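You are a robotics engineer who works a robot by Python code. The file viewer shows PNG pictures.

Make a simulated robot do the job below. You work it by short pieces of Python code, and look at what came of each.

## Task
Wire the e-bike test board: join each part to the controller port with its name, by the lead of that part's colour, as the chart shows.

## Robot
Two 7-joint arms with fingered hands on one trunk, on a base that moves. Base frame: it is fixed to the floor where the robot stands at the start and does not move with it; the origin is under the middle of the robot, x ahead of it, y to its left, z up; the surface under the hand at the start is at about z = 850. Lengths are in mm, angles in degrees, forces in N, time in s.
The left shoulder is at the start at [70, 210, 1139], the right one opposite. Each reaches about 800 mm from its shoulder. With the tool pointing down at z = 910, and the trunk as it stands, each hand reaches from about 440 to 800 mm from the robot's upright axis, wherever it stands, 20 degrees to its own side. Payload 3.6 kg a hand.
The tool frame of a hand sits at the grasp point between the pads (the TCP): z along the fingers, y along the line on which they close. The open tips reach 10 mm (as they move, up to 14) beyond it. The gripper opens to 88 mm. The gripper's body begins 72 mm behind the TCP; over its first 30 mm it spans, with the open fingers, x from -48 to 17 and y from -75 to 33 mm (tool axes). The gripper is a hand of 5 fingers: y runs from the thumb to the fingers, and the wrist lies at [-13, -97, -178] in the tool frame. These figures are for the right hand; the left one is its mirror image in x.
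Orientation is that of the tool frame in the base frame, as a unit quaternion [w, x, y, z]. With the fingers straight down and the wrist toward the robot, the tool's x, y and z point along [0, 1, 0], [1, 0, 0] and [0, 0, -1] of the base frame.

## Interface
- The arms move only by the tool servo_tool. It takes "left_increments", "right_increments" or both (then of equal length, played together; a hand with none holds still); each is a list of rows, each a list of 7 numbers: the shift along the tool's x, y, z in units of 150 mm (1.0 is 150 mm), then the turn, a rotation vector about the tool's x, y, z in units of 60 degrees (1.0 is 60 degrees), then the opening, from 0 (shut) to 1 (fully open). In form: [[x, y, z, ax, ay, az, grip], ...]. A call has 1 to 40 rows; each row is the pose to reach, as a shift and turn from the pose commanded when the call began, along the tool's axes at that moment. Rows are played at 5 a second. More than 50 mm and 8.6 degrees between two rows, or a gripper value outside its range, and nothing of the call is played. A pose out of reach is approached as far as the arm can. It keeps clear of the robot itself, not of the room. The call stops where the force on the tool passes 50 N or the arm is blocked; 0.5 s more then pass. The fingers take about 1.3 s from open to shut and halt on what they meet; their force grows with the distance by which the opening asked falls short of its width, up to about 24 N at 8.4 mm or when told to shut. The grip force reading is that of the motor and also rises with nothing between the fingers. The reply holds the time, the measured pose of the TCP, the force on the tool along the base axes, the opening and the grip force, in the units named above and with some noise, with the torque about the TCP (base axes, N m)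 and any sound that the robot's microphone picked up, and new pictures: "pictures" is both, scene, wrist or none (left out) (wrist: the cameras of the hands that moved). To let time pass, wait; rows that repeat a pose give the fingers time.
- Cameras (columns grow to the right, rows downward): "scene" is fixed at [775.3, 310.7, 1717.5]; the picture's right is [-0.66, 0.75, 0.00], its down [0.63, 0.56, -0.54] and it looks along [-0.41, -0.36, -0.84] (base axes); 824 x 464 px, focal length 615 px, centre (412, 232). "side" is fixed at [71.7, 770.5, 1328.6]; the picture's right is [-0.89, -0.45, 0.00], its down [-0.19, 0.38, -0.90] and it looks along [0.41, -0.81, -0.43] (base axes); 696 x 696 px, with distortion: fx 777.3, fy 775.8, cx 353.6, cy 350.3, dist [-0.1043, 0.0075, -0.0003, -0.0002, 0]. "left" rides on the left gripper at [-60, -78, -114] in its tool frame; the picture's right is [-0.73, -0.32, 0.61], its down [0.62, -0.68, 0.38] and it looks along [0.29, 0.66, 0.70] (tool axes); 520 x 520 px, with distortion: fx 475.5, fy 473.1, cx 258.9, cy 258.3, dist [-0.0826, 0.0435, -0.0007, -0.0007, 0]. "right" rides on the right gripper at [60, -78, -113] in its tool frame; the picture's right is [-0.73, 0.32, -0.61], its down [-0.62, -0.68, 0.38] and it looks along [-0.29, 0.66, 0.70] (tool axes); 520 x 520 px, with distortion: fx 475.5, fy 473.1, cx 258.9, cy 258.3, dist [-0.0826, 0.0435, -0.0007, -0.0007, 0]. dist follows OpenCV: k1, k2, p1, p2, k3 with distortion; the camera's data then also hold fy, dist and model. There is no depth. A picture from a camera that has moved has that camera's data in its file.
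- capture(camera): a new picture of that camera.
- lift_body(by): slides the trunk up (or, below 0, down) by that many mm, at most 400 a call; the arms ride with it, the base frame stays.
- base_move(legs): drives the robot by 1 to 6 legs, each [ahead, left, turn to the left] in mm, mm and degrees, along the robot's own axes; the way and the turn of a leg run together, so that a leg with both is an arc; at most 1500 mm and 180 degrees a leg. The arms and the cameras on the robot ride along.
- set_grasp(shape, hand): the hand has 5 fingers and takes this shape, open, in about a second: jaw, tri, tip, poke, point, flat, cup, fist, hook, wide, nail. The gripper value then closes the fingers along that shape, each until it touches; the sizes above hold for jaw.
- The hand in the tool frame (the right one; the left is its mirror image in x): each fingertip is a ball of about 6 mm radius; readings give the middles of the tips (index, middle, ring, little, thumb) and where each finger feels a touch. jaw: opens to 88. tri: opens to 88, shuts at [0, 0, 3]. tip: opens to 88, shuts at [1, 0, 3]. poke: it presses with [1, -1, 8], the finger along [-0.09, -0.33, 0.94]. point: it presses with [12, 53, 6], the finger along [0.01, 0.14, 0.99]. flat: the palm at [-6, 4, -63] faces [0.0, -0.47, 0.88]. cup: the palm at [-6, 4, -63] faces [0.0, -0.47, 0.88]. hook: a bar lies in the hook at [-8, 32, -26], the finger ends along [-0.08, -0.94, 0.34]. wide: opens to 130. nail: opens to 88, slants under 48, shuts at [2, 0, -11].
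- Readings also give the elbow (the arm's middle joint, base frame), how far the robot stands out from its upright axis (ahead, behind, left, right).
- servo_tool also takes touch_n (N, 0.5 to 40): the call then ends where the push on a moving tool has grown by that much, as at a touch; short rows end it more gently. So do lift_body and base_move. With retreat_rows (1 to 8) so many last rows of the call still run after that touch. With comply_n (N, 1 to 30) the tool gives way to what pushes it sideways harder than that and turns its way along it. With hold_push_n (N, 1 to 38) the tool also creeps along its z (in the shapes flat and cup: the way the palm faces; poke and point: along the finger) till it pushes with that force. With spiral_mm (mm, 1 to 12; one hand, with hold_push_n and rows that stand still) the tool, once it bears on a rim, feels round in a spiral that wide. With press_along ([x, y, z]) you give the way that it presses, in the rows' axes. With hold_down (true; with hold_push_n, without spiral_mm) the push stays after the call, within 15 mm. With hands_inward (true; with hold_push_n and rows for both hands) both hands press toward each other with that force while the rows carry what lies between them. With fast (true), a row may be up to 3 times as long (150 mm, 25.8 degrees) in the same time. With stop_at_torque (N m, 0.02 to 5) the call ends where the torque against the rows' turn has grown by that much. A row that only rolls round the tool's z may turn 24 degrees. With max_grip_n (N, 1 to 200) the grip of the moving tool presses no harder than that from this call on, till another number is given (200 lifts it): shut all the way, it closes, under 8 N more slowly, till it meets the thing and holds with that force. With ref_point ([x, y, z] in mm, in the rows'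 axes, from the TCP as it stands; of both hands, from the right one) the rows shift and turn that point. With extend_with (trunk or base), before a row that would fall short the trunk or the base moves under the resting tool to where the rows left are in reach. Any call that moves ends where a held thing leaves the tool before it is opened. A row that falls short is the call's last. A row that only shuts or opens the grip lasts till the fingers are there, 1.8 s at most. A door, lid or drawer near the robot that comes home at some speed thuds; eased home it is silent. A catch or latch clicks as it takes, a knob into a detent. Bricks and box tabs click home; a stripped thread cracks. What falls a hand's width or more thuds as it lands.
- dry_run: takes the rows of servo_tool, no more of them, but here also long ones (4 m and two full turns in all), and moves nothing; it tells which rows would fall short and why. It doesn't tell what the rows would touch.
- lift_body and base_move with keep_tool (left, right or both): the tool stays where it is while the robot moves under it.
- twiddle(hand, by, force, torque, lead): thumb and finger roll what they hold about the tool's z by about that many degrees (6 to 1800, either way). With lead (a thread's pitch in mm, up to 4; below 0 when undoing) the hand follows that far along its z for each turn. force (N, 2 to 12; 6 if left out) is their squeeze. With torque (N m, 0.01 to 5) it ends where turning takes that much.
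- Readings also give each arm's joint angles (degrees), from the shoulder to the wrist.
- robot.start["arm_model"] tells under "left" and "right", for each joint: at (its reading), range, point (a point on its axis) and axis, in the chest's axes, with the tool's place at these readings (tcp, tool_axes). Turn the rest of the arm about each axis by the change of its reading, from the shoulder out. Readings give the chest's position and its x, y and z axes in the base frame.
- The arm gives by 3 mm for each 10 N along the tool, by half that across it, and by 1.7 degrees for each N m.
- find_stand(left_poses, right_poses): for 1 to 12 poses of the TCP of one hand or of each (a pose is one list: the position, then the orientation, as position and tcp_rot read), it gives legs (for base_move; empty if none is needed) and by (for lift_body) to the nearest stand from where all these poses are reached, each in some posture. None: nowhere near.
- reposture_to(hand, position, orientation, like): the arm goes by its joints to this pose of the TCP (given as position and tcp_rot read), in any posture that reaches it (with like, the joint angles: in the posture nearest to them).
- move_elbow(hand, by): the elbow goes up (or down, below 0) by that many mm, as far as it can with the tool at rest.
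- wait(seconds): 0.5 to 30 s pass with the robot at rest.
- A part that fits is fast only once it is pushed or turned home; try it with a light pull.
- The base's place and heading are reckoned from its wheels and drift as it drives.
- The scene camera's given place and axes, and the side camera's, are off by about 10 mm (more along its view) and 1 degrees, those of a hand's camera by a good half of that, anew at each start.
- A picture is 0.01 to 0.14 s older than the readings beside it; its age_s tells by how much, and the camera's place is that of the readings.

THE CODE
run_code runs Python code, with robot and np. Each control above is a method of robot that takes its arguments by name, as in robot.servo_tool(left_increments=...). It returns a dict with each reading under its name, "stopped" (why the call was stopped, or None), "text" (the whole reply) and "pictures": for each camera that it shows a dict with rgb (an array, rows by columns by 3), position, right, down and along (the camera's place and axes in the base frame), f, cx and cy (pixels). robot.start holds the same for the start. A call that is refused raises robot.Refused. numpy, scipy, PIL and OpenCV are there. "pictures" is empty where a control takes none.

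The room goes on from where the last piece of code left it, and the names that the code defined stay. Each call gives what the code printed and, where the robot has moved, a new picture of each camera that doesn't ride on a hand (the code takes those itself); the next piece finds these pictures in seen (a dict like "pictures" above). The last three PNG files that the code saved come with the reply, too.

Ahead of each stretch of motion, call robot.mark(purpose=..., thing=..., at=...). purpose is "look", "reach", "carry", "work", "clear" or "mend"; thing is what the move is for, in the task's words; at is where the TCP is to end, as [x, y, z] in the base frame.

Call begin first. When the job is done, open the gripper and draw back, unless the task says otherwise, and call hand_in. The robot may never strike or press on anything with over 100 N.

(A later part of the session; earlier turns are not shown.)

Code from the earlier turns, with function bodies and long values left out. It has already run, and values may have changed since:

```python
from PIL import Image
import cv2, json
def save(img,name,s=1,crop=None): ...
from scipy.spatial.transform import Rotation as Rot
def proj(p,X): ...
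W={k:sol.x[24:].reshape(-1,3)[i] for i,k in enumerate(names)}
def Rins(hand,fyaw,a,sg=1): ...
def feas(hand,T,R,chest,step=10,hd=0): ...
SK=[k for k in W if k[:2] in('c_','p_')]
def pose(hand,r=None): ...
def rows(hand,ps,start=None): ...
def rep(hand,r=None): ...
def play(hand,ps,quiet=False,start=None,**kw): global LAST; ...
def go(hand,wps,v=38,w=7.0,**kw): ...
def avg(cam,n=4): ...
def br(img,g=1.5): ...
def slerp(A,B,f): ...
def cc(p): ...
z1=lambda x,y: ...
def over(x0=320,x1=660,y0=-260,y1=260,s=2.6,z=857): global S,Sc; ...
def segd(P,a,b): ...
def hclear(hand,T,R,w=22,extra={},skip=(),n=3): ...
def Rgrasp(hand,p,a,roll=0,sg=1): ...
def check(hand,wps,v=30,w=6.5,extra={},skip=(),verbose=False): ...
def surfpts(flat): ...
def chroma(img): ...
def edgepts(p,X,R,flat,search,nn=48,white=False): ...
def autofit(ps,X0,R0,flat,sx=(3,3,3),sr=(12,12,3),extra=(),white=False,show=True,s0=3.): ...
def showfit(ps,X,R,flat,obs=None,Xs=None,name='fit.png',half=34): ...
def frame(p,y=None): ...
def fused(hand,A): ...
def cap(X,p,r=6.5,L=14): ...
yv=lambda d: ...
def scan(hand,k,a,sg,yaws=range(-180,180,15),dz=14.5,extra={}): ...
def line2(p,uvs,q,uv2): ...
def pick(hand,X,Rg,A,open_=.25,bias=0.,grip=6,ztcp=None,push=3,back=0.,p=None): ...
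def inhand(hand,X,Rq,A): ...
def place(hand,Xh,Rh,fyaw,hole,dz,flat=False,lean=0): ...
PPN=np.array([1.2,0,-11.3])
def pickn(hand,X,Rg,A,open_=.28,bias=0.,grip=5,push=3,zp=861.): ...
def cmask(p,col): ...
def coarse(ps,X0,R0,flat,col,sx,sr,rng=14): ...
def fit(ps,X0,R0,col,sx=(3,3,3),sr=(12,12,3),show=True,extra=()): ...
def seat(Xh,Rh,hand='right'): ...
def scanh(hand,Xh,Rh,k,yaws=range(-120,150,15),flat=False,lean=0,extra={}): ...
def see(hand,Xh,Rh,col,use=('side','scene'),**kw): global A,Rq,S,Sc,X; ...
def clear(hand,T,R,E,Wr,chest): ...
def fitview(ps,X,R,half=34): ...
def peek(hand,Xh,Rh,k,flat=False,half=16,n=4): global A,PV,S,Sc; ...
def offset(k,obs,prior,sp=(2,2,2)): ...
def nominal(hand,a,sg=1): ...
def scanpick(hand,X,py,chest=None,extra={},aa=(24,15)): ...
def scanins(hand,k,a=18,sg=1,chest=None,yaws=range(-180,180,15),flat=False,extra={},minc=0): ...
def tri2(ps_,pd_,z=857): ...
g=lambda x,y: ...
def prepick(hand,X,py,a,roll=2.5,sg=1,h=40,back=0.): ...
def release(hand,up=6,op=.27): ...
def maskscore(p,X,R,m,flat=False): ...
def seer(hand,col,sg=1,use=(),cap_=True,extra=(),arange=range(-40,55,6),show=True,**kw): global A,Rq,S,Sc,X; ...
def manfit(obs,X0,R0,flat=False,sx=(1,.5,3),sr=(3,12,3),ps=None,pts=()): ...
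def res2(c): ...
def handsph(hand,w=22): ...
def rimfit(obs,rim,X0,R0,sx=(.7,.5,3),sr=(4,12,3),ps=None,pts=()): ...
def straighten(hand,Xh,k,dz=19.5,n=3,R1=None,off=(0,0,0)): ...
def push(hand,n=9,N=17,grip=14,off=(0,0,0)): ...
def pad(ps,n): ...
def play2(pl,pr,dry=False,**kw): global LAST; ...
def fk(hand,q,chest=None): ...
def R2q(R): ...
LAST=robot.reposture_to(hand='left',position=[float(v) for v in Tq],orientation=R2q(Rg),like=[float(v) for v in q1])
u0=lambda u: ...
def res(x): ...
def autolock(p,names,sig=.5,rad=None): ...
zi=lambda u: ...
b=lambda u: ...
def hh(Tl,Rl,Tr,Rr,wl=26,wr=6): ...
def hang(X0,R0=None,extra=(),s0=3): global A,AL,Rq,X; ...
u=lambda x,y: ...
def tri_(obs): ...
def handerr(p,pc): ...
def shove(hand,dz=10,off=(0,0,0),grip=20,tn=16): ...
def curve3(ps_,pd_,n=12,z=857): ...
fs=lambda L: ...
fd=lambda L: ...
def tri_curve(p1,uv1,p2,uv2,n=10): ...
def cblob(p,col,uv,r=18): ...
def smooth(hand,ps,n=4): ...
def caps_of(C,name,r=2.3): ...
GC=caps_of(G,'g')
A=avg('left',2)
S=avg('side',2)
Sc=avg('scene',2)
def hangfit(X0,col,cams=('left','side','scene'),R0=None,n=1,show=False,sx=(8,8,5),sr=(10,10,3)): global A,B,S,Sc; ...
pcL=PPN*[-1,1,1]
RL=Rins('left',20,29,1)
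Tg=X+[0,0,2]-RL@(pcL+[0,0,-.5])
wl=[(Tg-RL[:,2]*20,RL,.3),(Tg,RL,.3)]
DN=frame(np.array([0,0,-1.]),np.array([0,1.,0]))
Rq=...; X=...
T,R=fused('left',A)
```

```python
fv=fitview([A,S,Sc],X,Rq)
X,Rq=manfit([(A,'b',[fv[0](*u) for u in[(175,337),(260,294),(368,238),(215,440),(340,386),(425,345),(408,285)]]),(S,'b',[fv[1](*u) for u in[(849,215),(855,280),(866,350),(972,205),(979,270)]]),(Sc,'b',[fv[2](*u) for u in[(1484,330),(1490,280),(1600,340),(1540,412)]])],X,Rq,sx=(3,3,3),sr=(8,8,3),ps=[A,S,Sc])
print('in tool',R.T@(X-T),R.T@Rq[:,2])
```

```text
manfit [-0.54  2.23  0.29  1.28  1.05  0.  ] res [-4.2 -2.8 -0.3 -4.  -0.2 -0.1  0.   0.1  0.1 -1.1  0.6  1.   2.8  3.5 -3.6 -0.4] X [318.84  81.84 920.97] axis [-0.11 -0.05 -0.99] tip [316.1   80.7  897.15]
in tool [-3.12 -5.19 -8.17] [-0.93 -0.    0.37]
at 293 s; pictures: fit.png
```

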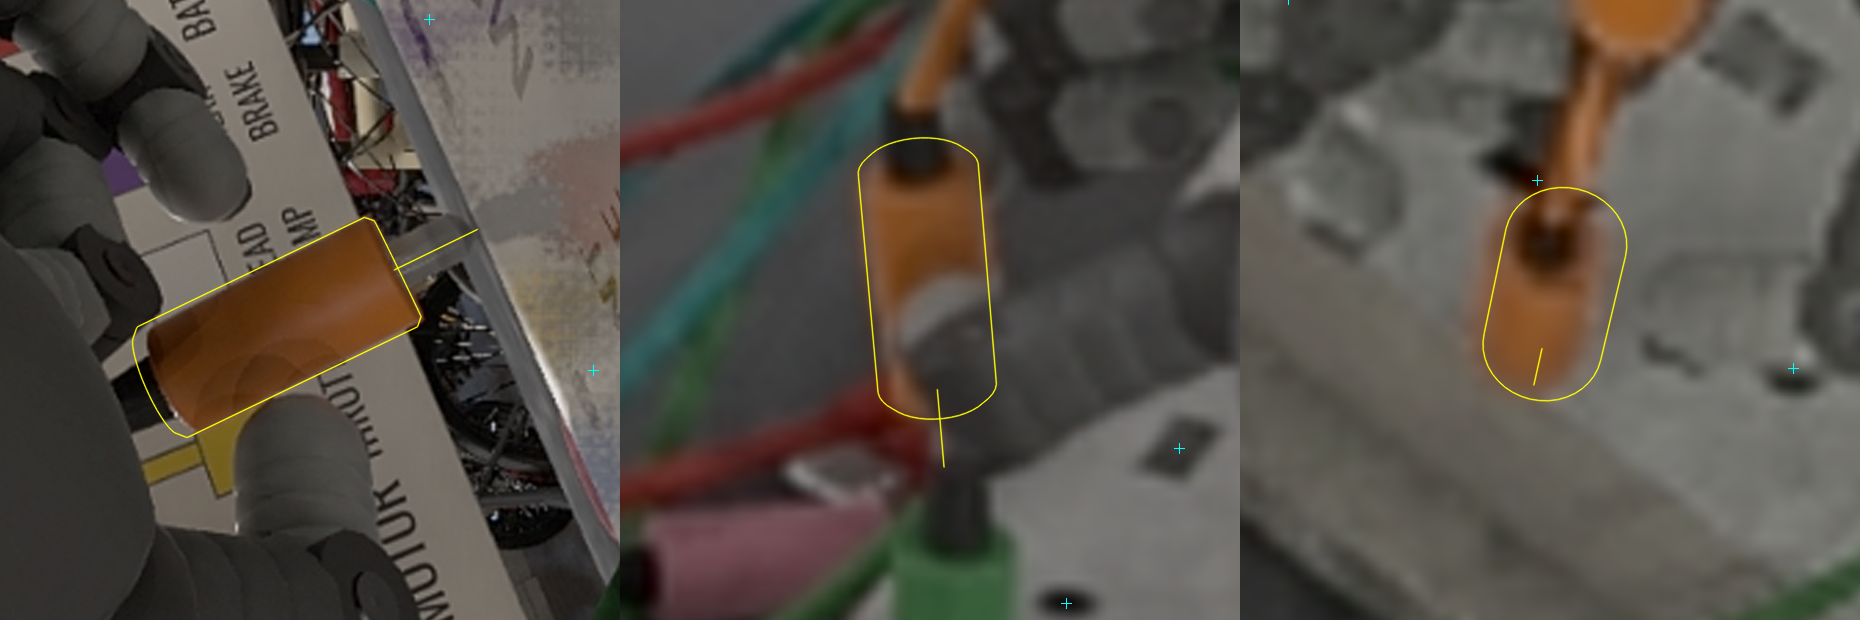

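```python
def tipsview(hand,ps,Xc,half=45,name='tips.png',A_=None,extra=()):
    T,R=fused(hand,A_) if A_ is not None else pose(hand); tp=T+np.array(LAST[hand+'_fingertips'])[[0,4]]@R.T; ims=[]; maps=[]
    for j,p in enumerate(ps):
        q=cc(p); k=p['f']/np.linalg.norm(Xc-q['position']); c=proj(q,Xc); s=620/(2*half*k)
        M=np.array([[s,0,310-s*c[0]],[0,s,310-s*c[1]]]); im=cv2.warpAffine(br(p['rgb'],1.6),M,(620,620),flags=cv2.INTER_CUBIC)
        for t in tp:
            u=M@np.r_[proj(q,t),1]; cv2.circle(im,(int(u[0]*16),int(u[1]*16)),int(16*6.3*s*p['f']/((t-q['position'])@q['along'])),(255,255,0),1,cv2.LINE_AA,4)
        for Y in [W[k_] for k_ in SK]+list(extra):
            u=M@np.r_[proj(q,Y),1]
            if abs(u).max()<2000: cv2.drawMarker(im,(int(round(u[0])),int(round(u[1]))),(0,255,255),cv2.MARKER_CROSS,9,1)
        ims.append(im); maps.append(lambda x,y,j=j,s=s,c=c:np.array([(x-620*j-310)/s+c[0],(y-310)/s+c[1]]))
    Image.fromarray(np.hstack(ims)).save(name); return maps
S=avg('side',8);Sc=avg('scene',8);A=avg('left',6)
mp=tipsview('left',[A,S,Sc],X,A_=A)
save(br(A['rgb'],1.4),'a.png',2)
```

```text
at 293 s; pictures: tips.png, a.png
```

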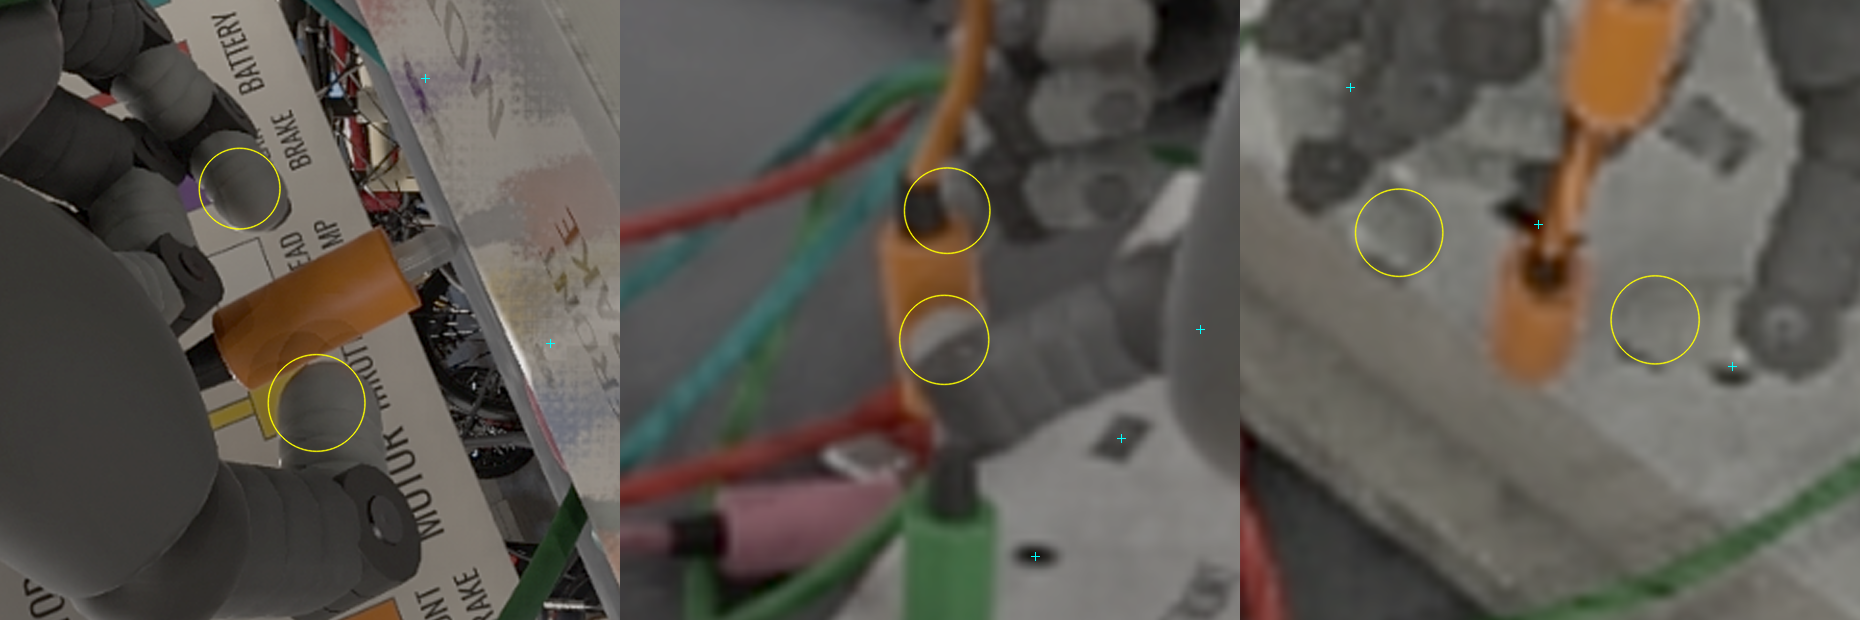

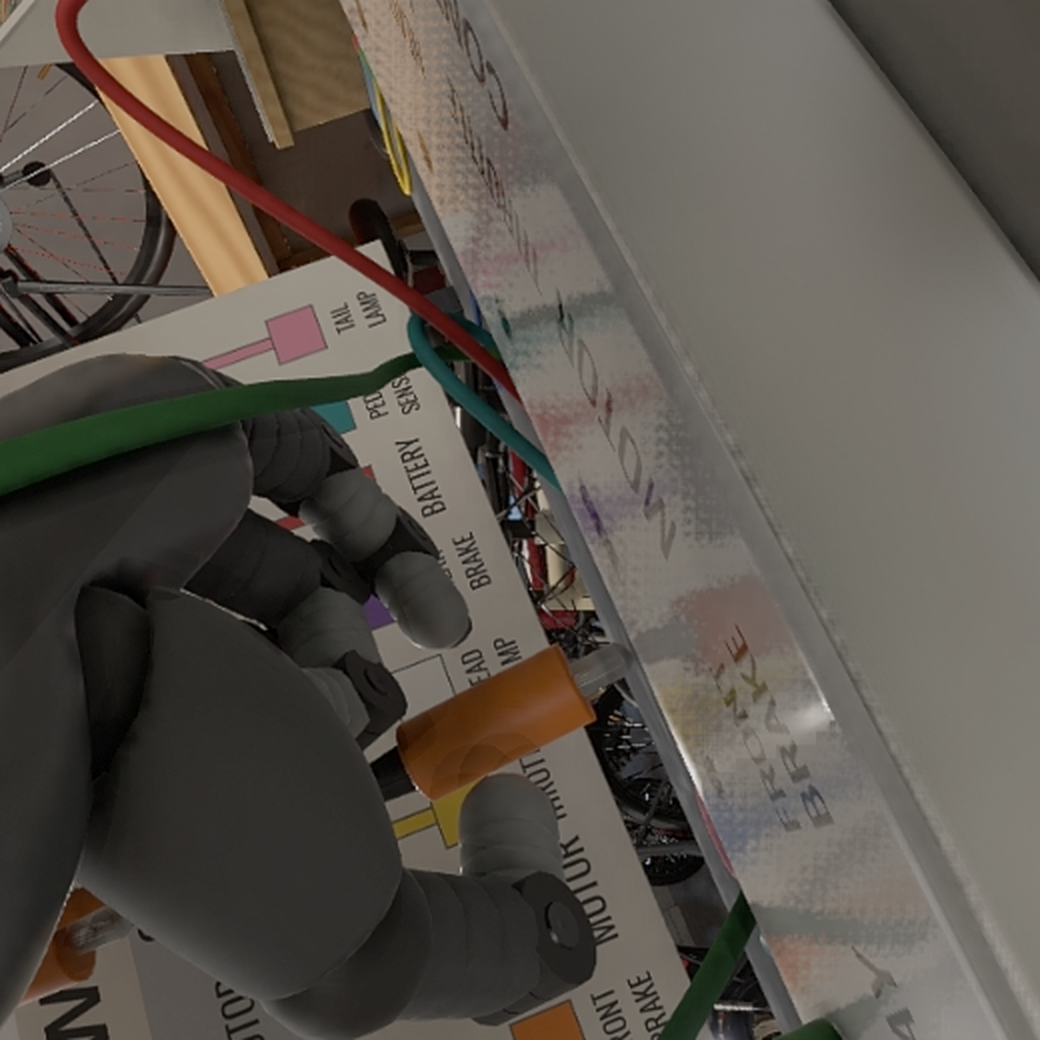

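```python
T,R=fused('left',A); P=T+R@pcL+yv(20)*3+R[:,1]*-1.5; RL=Rins('left',20,24,1); T1=P-RL@pcL
play('left',[(T1,RL,.27),(T1,RL,.27),(T1,RL,0)],start=(T,R),max_grip_n=6)
A=avg('left',4);S=avg('side',6);Sc=avg('scene',6); print(LAST['left_fingertips'])
mp=tipsview('left',[A,S,Sc],X,half=35,A_=A)
```

```text
t 295.3 left pos [329.7, 81.9, 919.7] F [0.4, 0.6, 0.8] M [-0.02, 0.01, 0.03] w 7.7 gf 5.8 q [13.3, 38.8, -92.4, 107.8, 114.1, 63.3, -151.0] chest 1386.1 stopped None
   > left_mean force: [0.03, 0.02, -0.24]
   > left_touch: [[-3.7, 3.9, -10.5], -, -, -, [-2.2, -10.0, -10.6]]
   > right_mean force: [0.12, -0.05, -0.16]
   > left joints allow a turn about the tool's z of: [40.0, -100.0]
[[-3.3, 8.1, -9.8], [7.2, -2.7, -45.8], [20.6, -5.7, -51.2], [29.9, -7.4, -55.8], [-1.9, -13.2, -12.7]]
at 295 s; pictures: scene, side, tips.png
```

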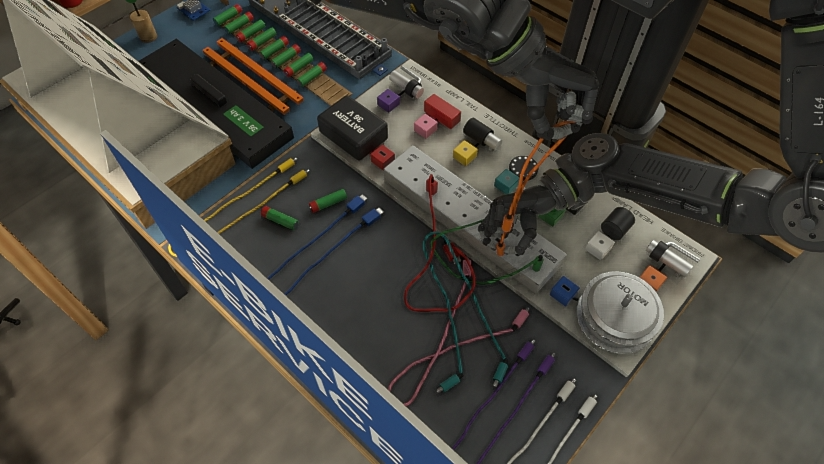

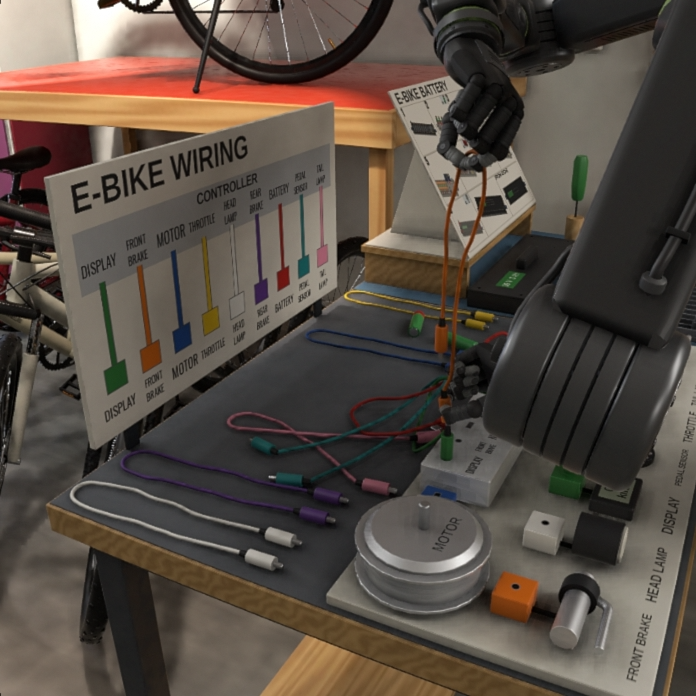

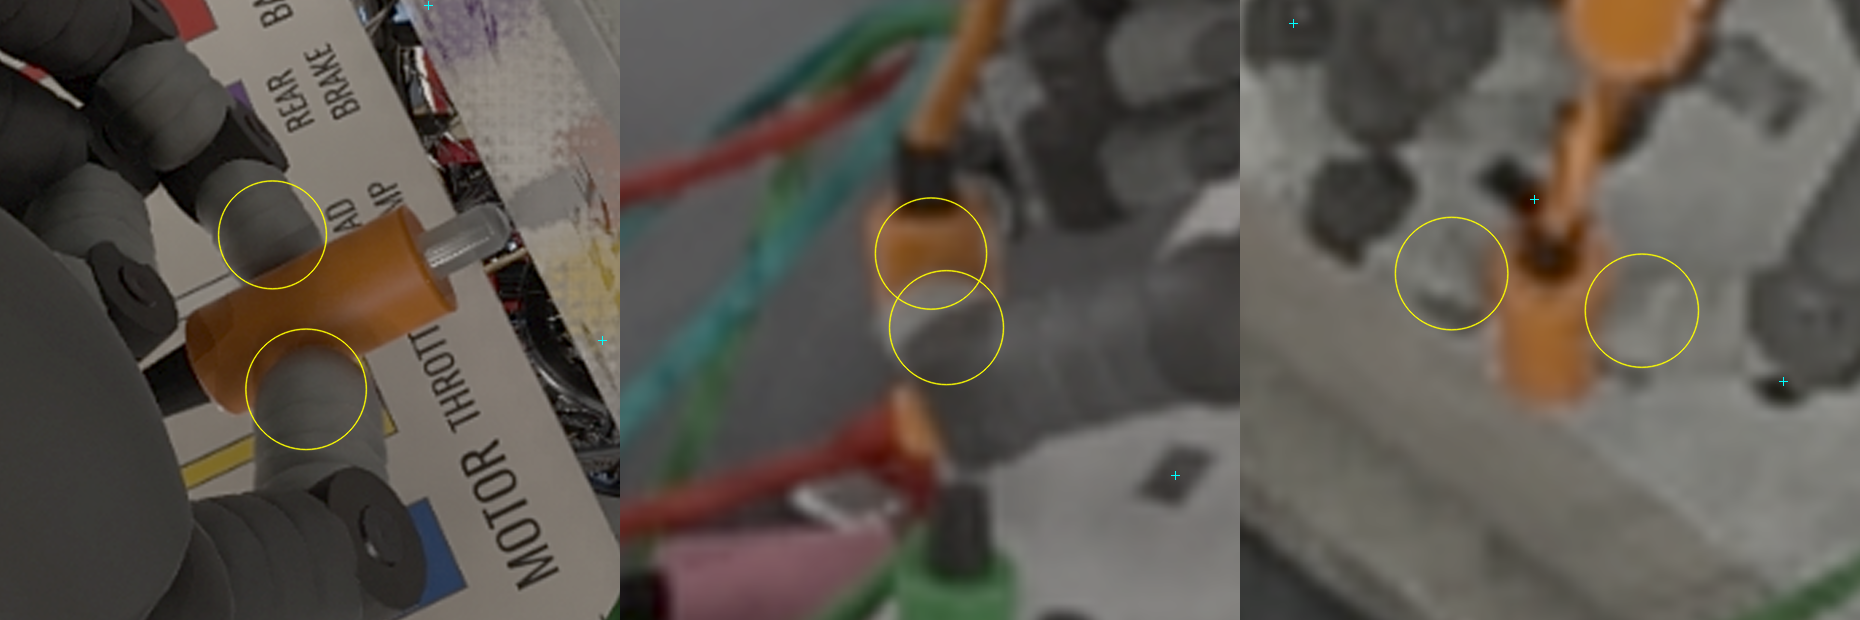

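```python
X,Rq=manfit([(A,'b',[mp[0](*u) for u in[(205,303),(340,234),(390,210),(400,337),(448,315),(232,413),(438,256),(187,340)]]),(S,'b',[mp[1](*u) for u in[(868,230),(873,290),(997,230)]]),(Sc,'b',[mp[2](*u) for u in[(1496,345),(1490,280),(1599,350),(1548,408)]])],X,Rq,sx=(3,3,3),sr=(8,8,3),ps=[A,S,Sc],pts=[(A,mp[0](486,230),21.3,.5),(S,mp[1](931,150),-21.5,.5),(Sc,mp[2](1550,255),-18,.5)])
Xh,Rh=inhand('left',X,Rq,dict(zip('TR',fused('left',A)))); seat(Xh,Rh,'left'); print(Xh,Rh[:,2])
```

```text
manfit [ 0.35  0.42  0.6  -4.13 -0.52  0.01] res [-3.9  0.   0.4 -0.   0.1 -0.6  0.4 -6.6  0.4 -0.1  2.6 -0.5  1.4 -1.9 -1.9  3.  -0.7 -1.4 -1.5  1.7 -2.7] X [318.42  82.23 920.4 ] axis [-0.11  0.02 -0.99] tip [315.9   82.82 896.54]
a 18.8 tips along pin [-2.15 -3.26] plug axis beyond tips [-0.6   2.09]
[-4.84 -4.06 -9.68] [-0.95 -0.05  0.32]
at 295 s; pictures: fit.png
```

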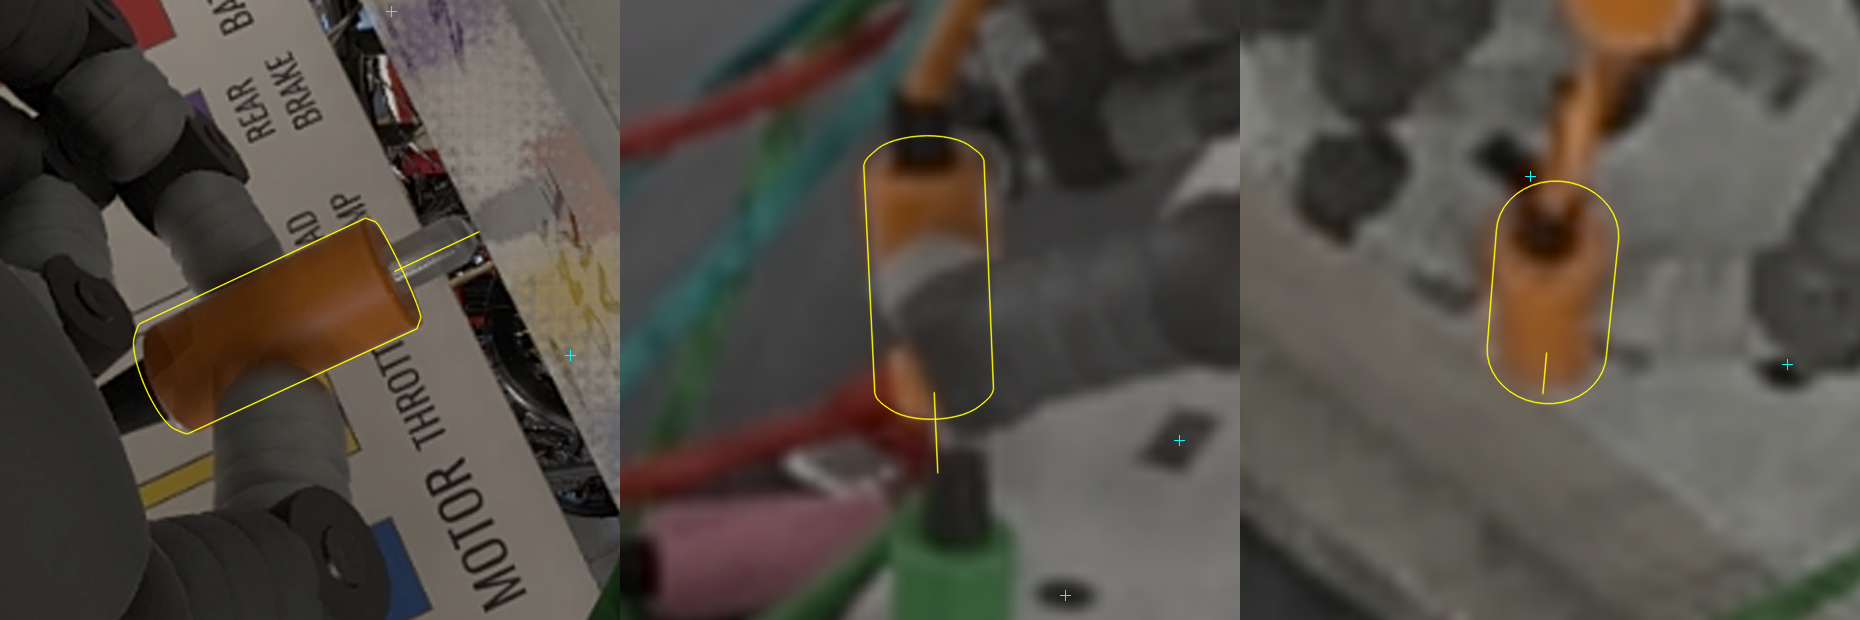

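```python
k='c_orange'; T,R=fused('left',A); R1=Rins('left',22,26,1); ball=Xh+21.3*Rh[:,2]
T1=W[k]+[0,0,5.5]-R1@ball
print(hclear('left',T1-[0,0,12],R1,10,GC,(k,),5))
pl=[(T+[-4,3,4],R,0),((T+T1)/2+[0,0,3],slerp(R,R1,.5),0),(T1+[0,0,1],R1,0),(T1,R1,0)]
Tr,Rr=pose('right'); pr=[(Tr+np.array([-10,12,0])*f,Rr,0) for f in(.2,.55,.9,1)]
robot.mark(purpose='carry',thing='orange plug to FRONT BRAKE port',at=list(T1.round()))
LAST=robot.servo_tool(left_increments=rows('left',pl,(T,R)),right_increments=rows('right',pr)); rep('left')
tip=peek('left',Xh,Rh,k)
```

```text
[(-3.5, 'g4'), (-3.5, 'g5'), (-2.6, 'g6'), (-2.3, 'g3'), (1.4, 'g2')]
t 296.5 left pos [308.9, 101.0, 922.7] F [0.4, 0.0, -0.1] M [-0.03, -0.04, 0.01] w 7.7 gf 6.1 q [10.7, 42.0, -92.6, 111.1, 112.8, 65.5, -149.1] chest 1386.1 stopped None
   > left_touch: [[-2.8, 4.1, -9.7], -, -, -, [-2.8, -8.6, -10.8]]
   > left joints allow a turn about the tool's z of: [30.0, -100.0]
   > right joints allow a turn about the tool's z of: [110.0, -150.0]
left [417. 262.] left [381. 285.] side [923. 410.] side [925. 377.] scene [1532.  371.] scene [1545.  351.] pred tip-hole [-0.1   0.31  2.18]
at 297 s; pictures: scene, side, peek.png
```

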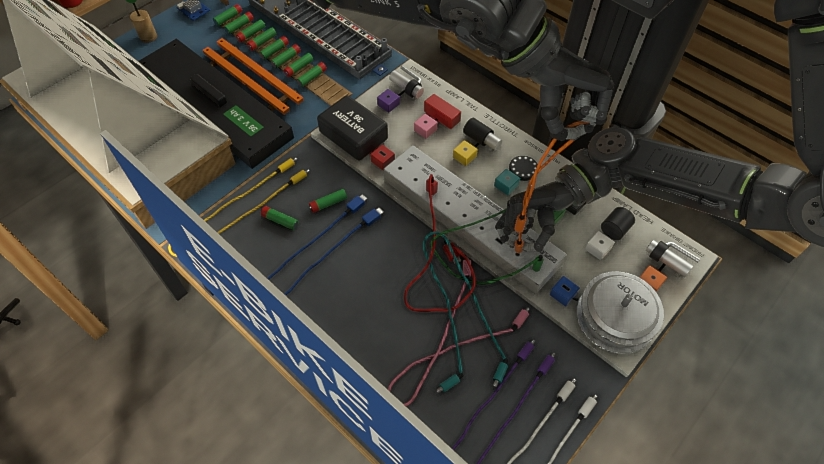

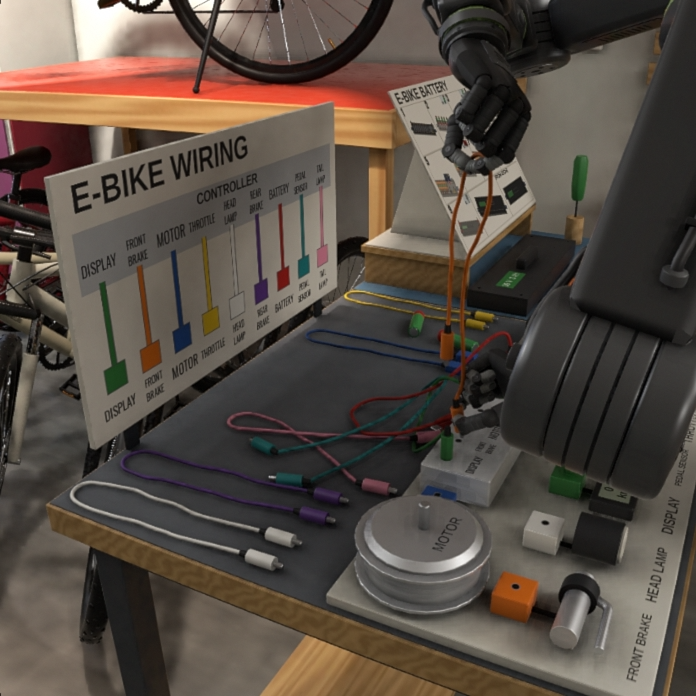

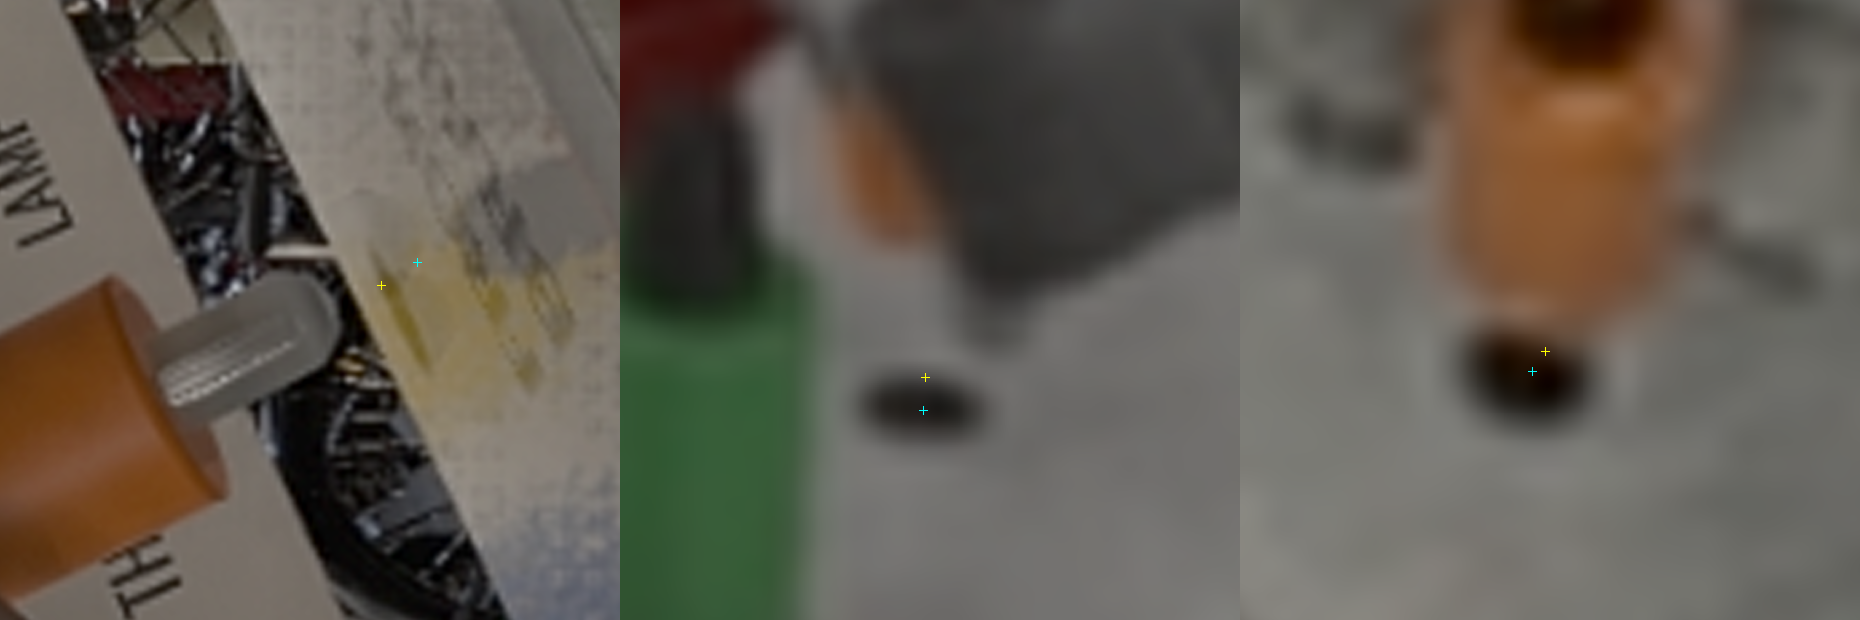

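```python
def rel(k,views):
    """views: (pane index, ball pixel, hole pixel or None) in peek.png -> ball minus hole"""
    obs=[]
    for j,b,h in views:
        p,f,s=PV[j]; off=(proj(cc(p),W[k])-f(*h)) if h is not None else 0; obs.append((p,f(*b)+off))
    X_=tri_(obs); print('res',[(proj(cc(p),X_)-u).round(1) for p,u in obs]); return X_-W[k]
d=rel(k,[(0,(289,325),(400,310)),(1,(992,313),(923,410))]); print(d)
d0=rel(k,[(0,(289,325),None),(1,(992,313),(923,410))]); print(d0)
for dd in(d,d0):
    p,f,s=PV[2]; print((proj(cc(p),W[k]+dd)-proj(cc(p),W[k]))*s+[1532,371])
```

```text
res [array([-0.3, -0. ]), array([-0. ,  0.1])]
[-2.92 -1.15  5.87]
res [array([0.6, 0.1]), array([ 0. , -0.1])]
[-3.65  0.96  7.53]
[1566.37  262.13]
[1613.45  260.39]
at 297 s; pictures: none, as the robot has not moved
```

```python
T,R=fused('left',A); T1=T+[3.1,1.1,0]
robot.mark(purpose='work',thing='orange plug into FRONT BRAKE port',at=list((T1-[0,0,13]).round()))
play('left',[(T1+[0,0,-1.5],R,0),(T1+[0,0,-4.5],R,0),(T1+[0,0,-7],R,0),(T1+[0,0,-9],R,0)],start=(T,R),touch_n=2.5)
print('moved',pose('left')[0]-T)
tip=peek('left',Xh,Rh,k,half=22)
```

```text
t 298.6 left pos [311.8, 102.3, 917.6] F [-1.1, 0.1, 0.7] M [-0.04, 0.04, 0.02] w 7.7 gf 6.1 q [10.9, 41.6, -92.3, 109.5, 112.7, 64.7, -148.2] chest 1386.1 stopped stopped in row 4 (left hand): the force on the tool changed by as much as was asked; the commanded pose now lies on the row's line, as far along as the tool got
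   > left_touch: [[-3.3, 4.7, -10.5], -, -, -, [-1.7, -9.4, -10.7]]
   > left joints allow a turn about the tool's z of: [20.0, -100.0]
   > stopped in row 4 (left hand): the force on the tool changed by as much as was asked; the commanded pose now lies on the row's line, as far along as the tool got
moved [ 1.57  1.15 -6.56]
left [388. 275.] left [434. 287.] side [925. 383.] side [877. 420.] scene [1537.  354.] scene [1525.  415.] pred tip-hole [ 2.8   1.66 -2.91]
at 299 s; pictures: scene, side, peek.png
```

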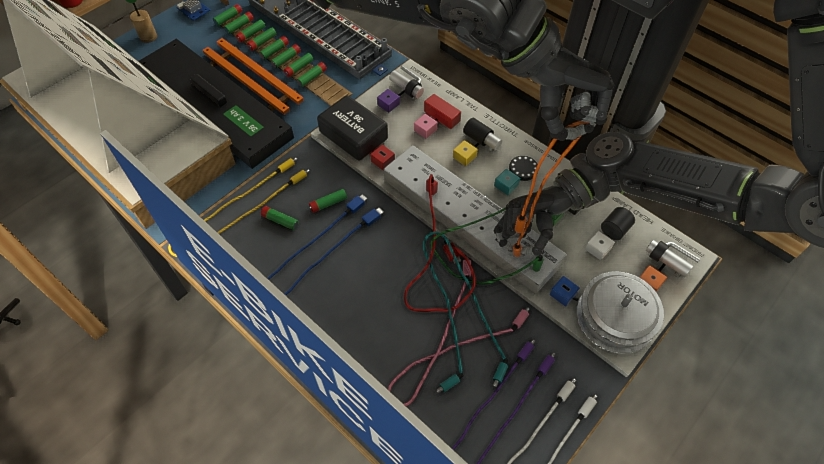

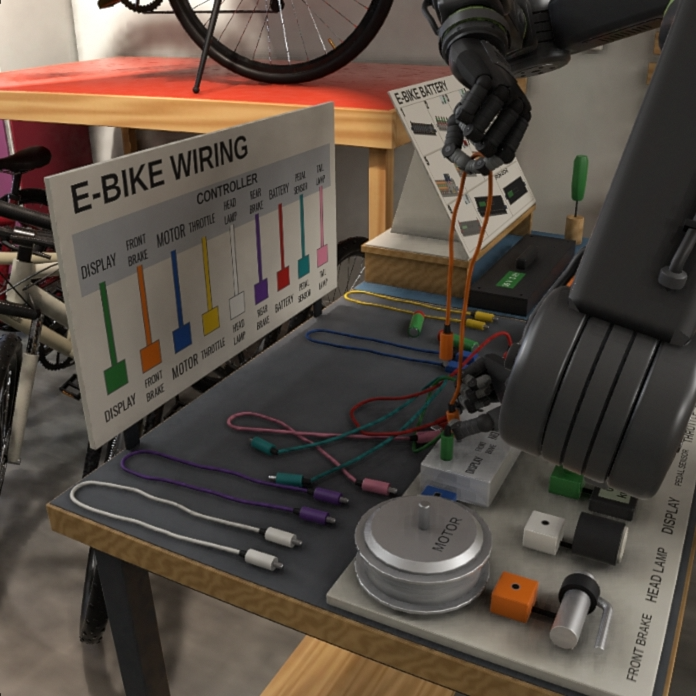

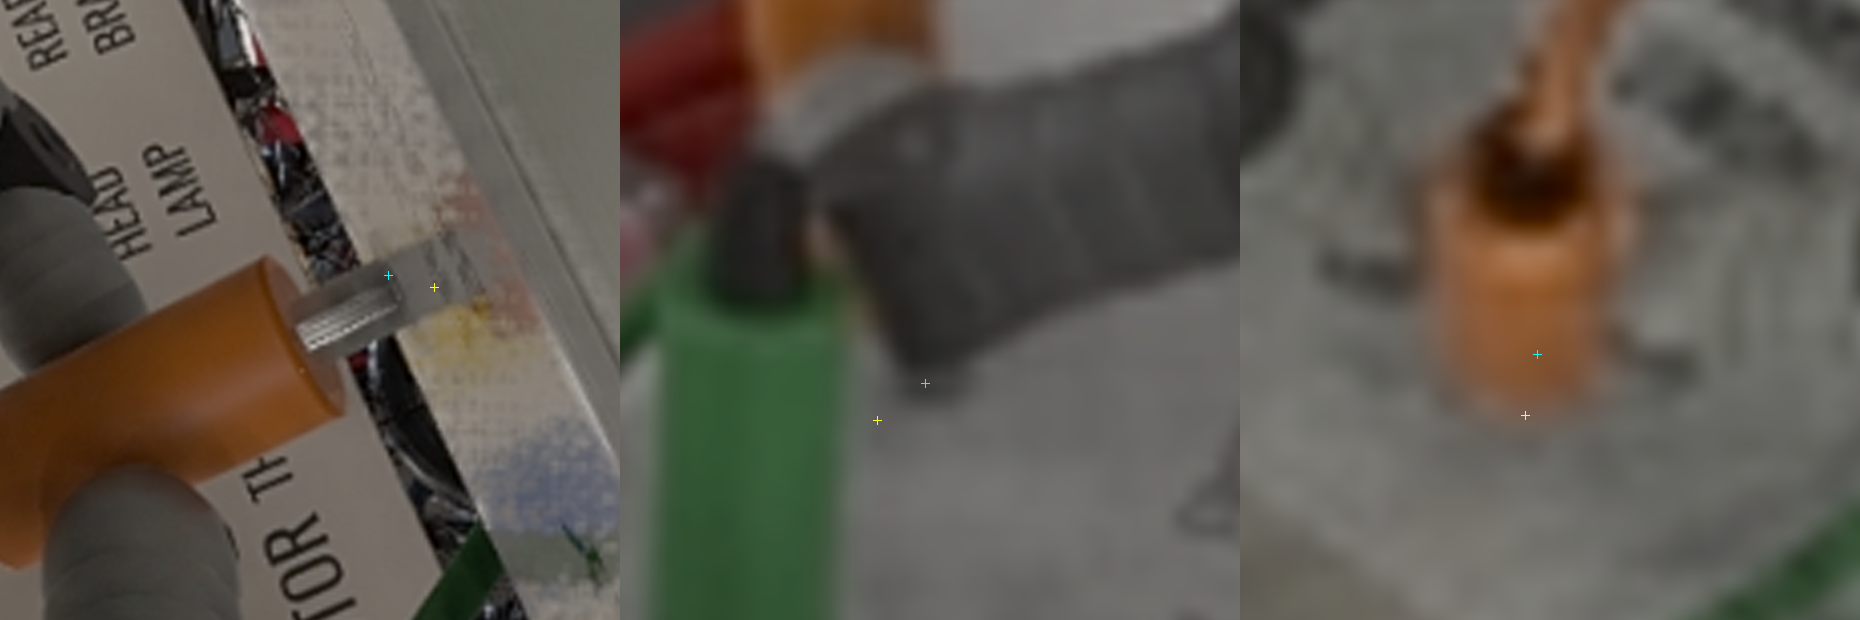

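```python
T,R=fused('left',A); print((W[k]+[0,0,19.5]-R@Xh-T).round(1))
T1=T+[-5.6,-.9,-1.2]
play('left',[(T+(T1-T)*f,R,0) for f in(.35,.7,1)]+[(T1+[0,0,-2.5],R,0),(T1+[0,0,-5],R,0)],start=(T,R),max_grip_n=9)
print('moved',pose('left')[0]-T)
tip=peek('left',Xh,Rh,k,half=28)
```

```text
[-7.1 -1.2 -1.6]
t 300.4 left pos [305.7, 101.1, 912.8] F [0.6, -0.7, 7.4] M [-0.01, 0.05, 0.04] w 6.5 gf 9.2 q [10.2, 41.1, -92.6, 108.5, 111.5, 65.0, -147.2] chest 1386.2 stopped None
   > left_touch: [[-1.7, 4.2, -10.9], -, -, -, [-0.4, -8.1, -11.0]]
   > left joints allow a turn about the tool's z of: [20.0, -100.0]
moved [-7.31 -0.82 -5.04]
left [371. 283.] left [454. 245.] side [926. 367.] side [954. 451.] scene [1540.  345.] scene [1553.  368.] pred tip-hole [-3.3   0.41 -7.72]
at 300 s; pictures: scene, side, peek.png
```

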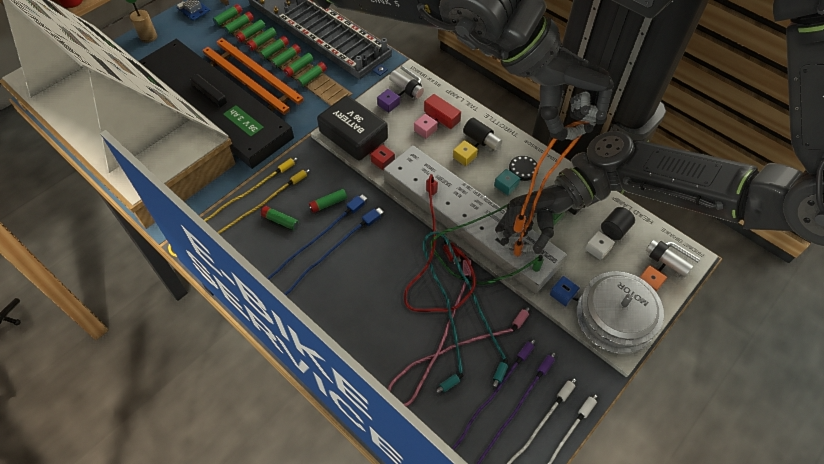

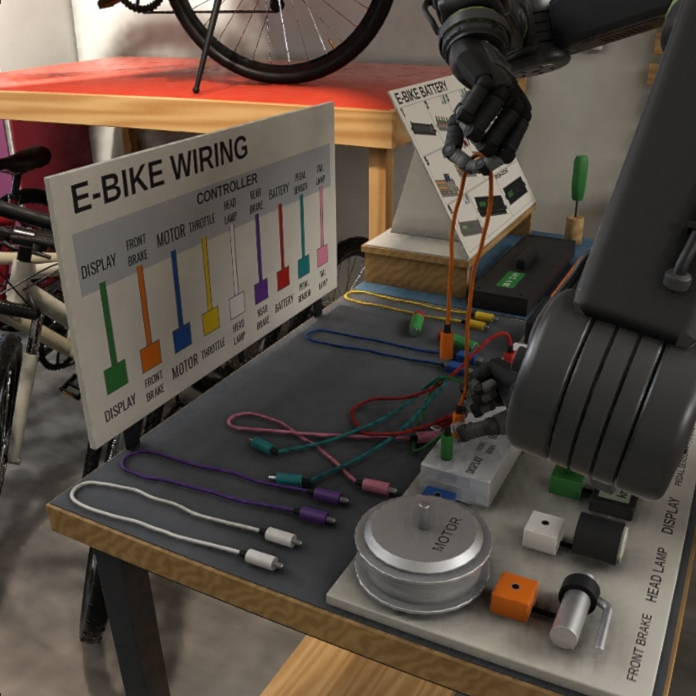

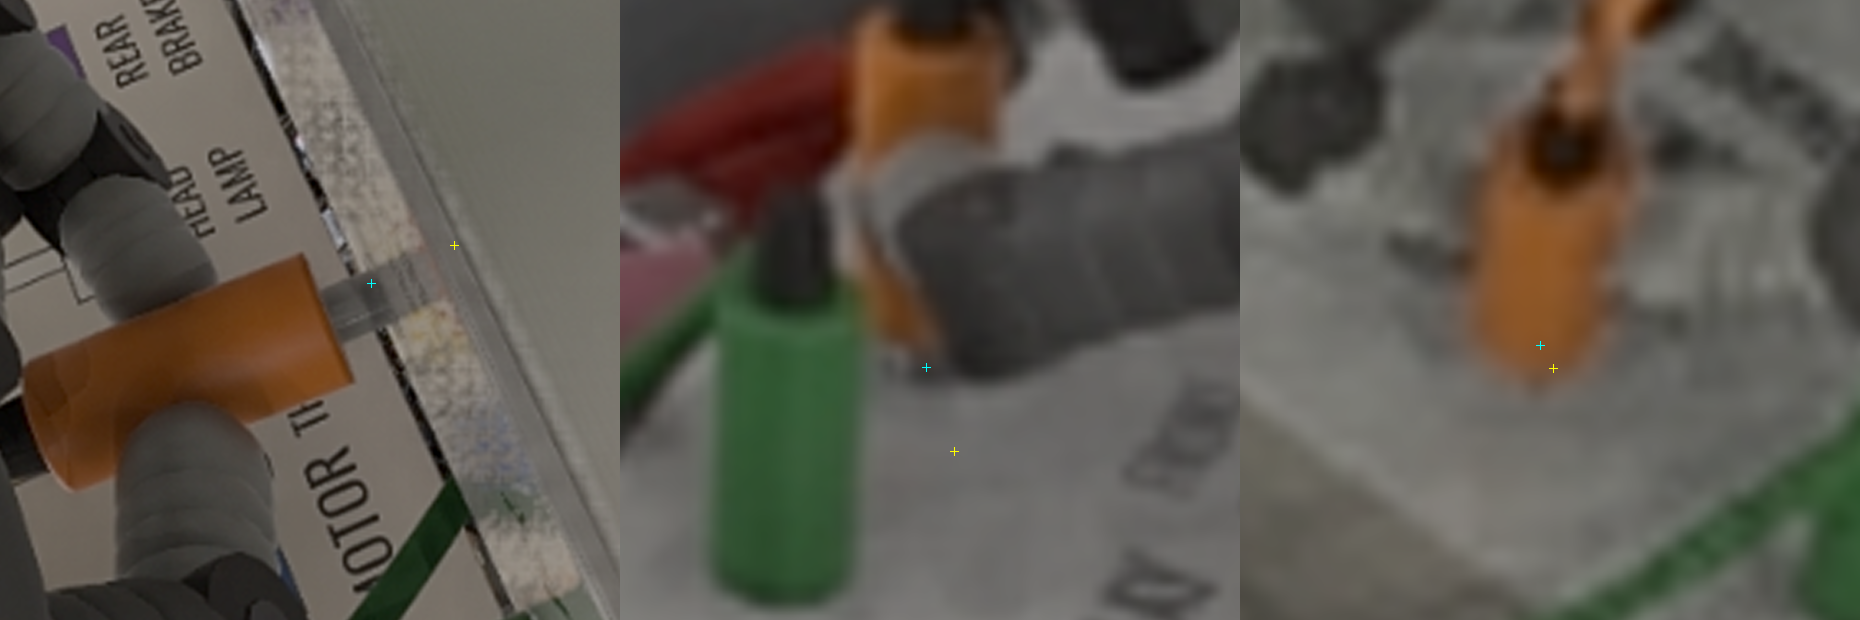

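```python
ok=shove('left',9,(0,0,0),20); print(ok)
tip=peek('left',Xh,Rh,k,half=28)
```

```text
t 301.5 left pos [305.8, 99.5, 906.9] F [0.2, 0.7, 20.3] M [-0.08, 0.16, 0.0] w 6.5 gf 20.1 q [10.0, 40.4, -92.5, 107.0, 111.2, 64.7, -146.4] chest 1386.1 stopped None
   > left_touch: [[-2.1, 4.0, -9.0], -, -, -, [2.6, -8.0, -10.9]]
   > left joints allow a turn about the tool's z of: [20.0, -100.0]
[[-2.9, 6.4, -11.5], [7.0, -2.6, -49.2], [21.1, -4.2, -55.3], [31.2, -5.2, -59.7], [2.7, -10.6, -12.7]]
False
left [372. 283.] left [507. 202.] side [926. 367.] side [955. 498.] scene [1540.  345.] scene [1528.  392.] pred tip-hole [ -3.19  -1.22 -13.62]
at 302 s; pictures: scene, side, peek.png
```

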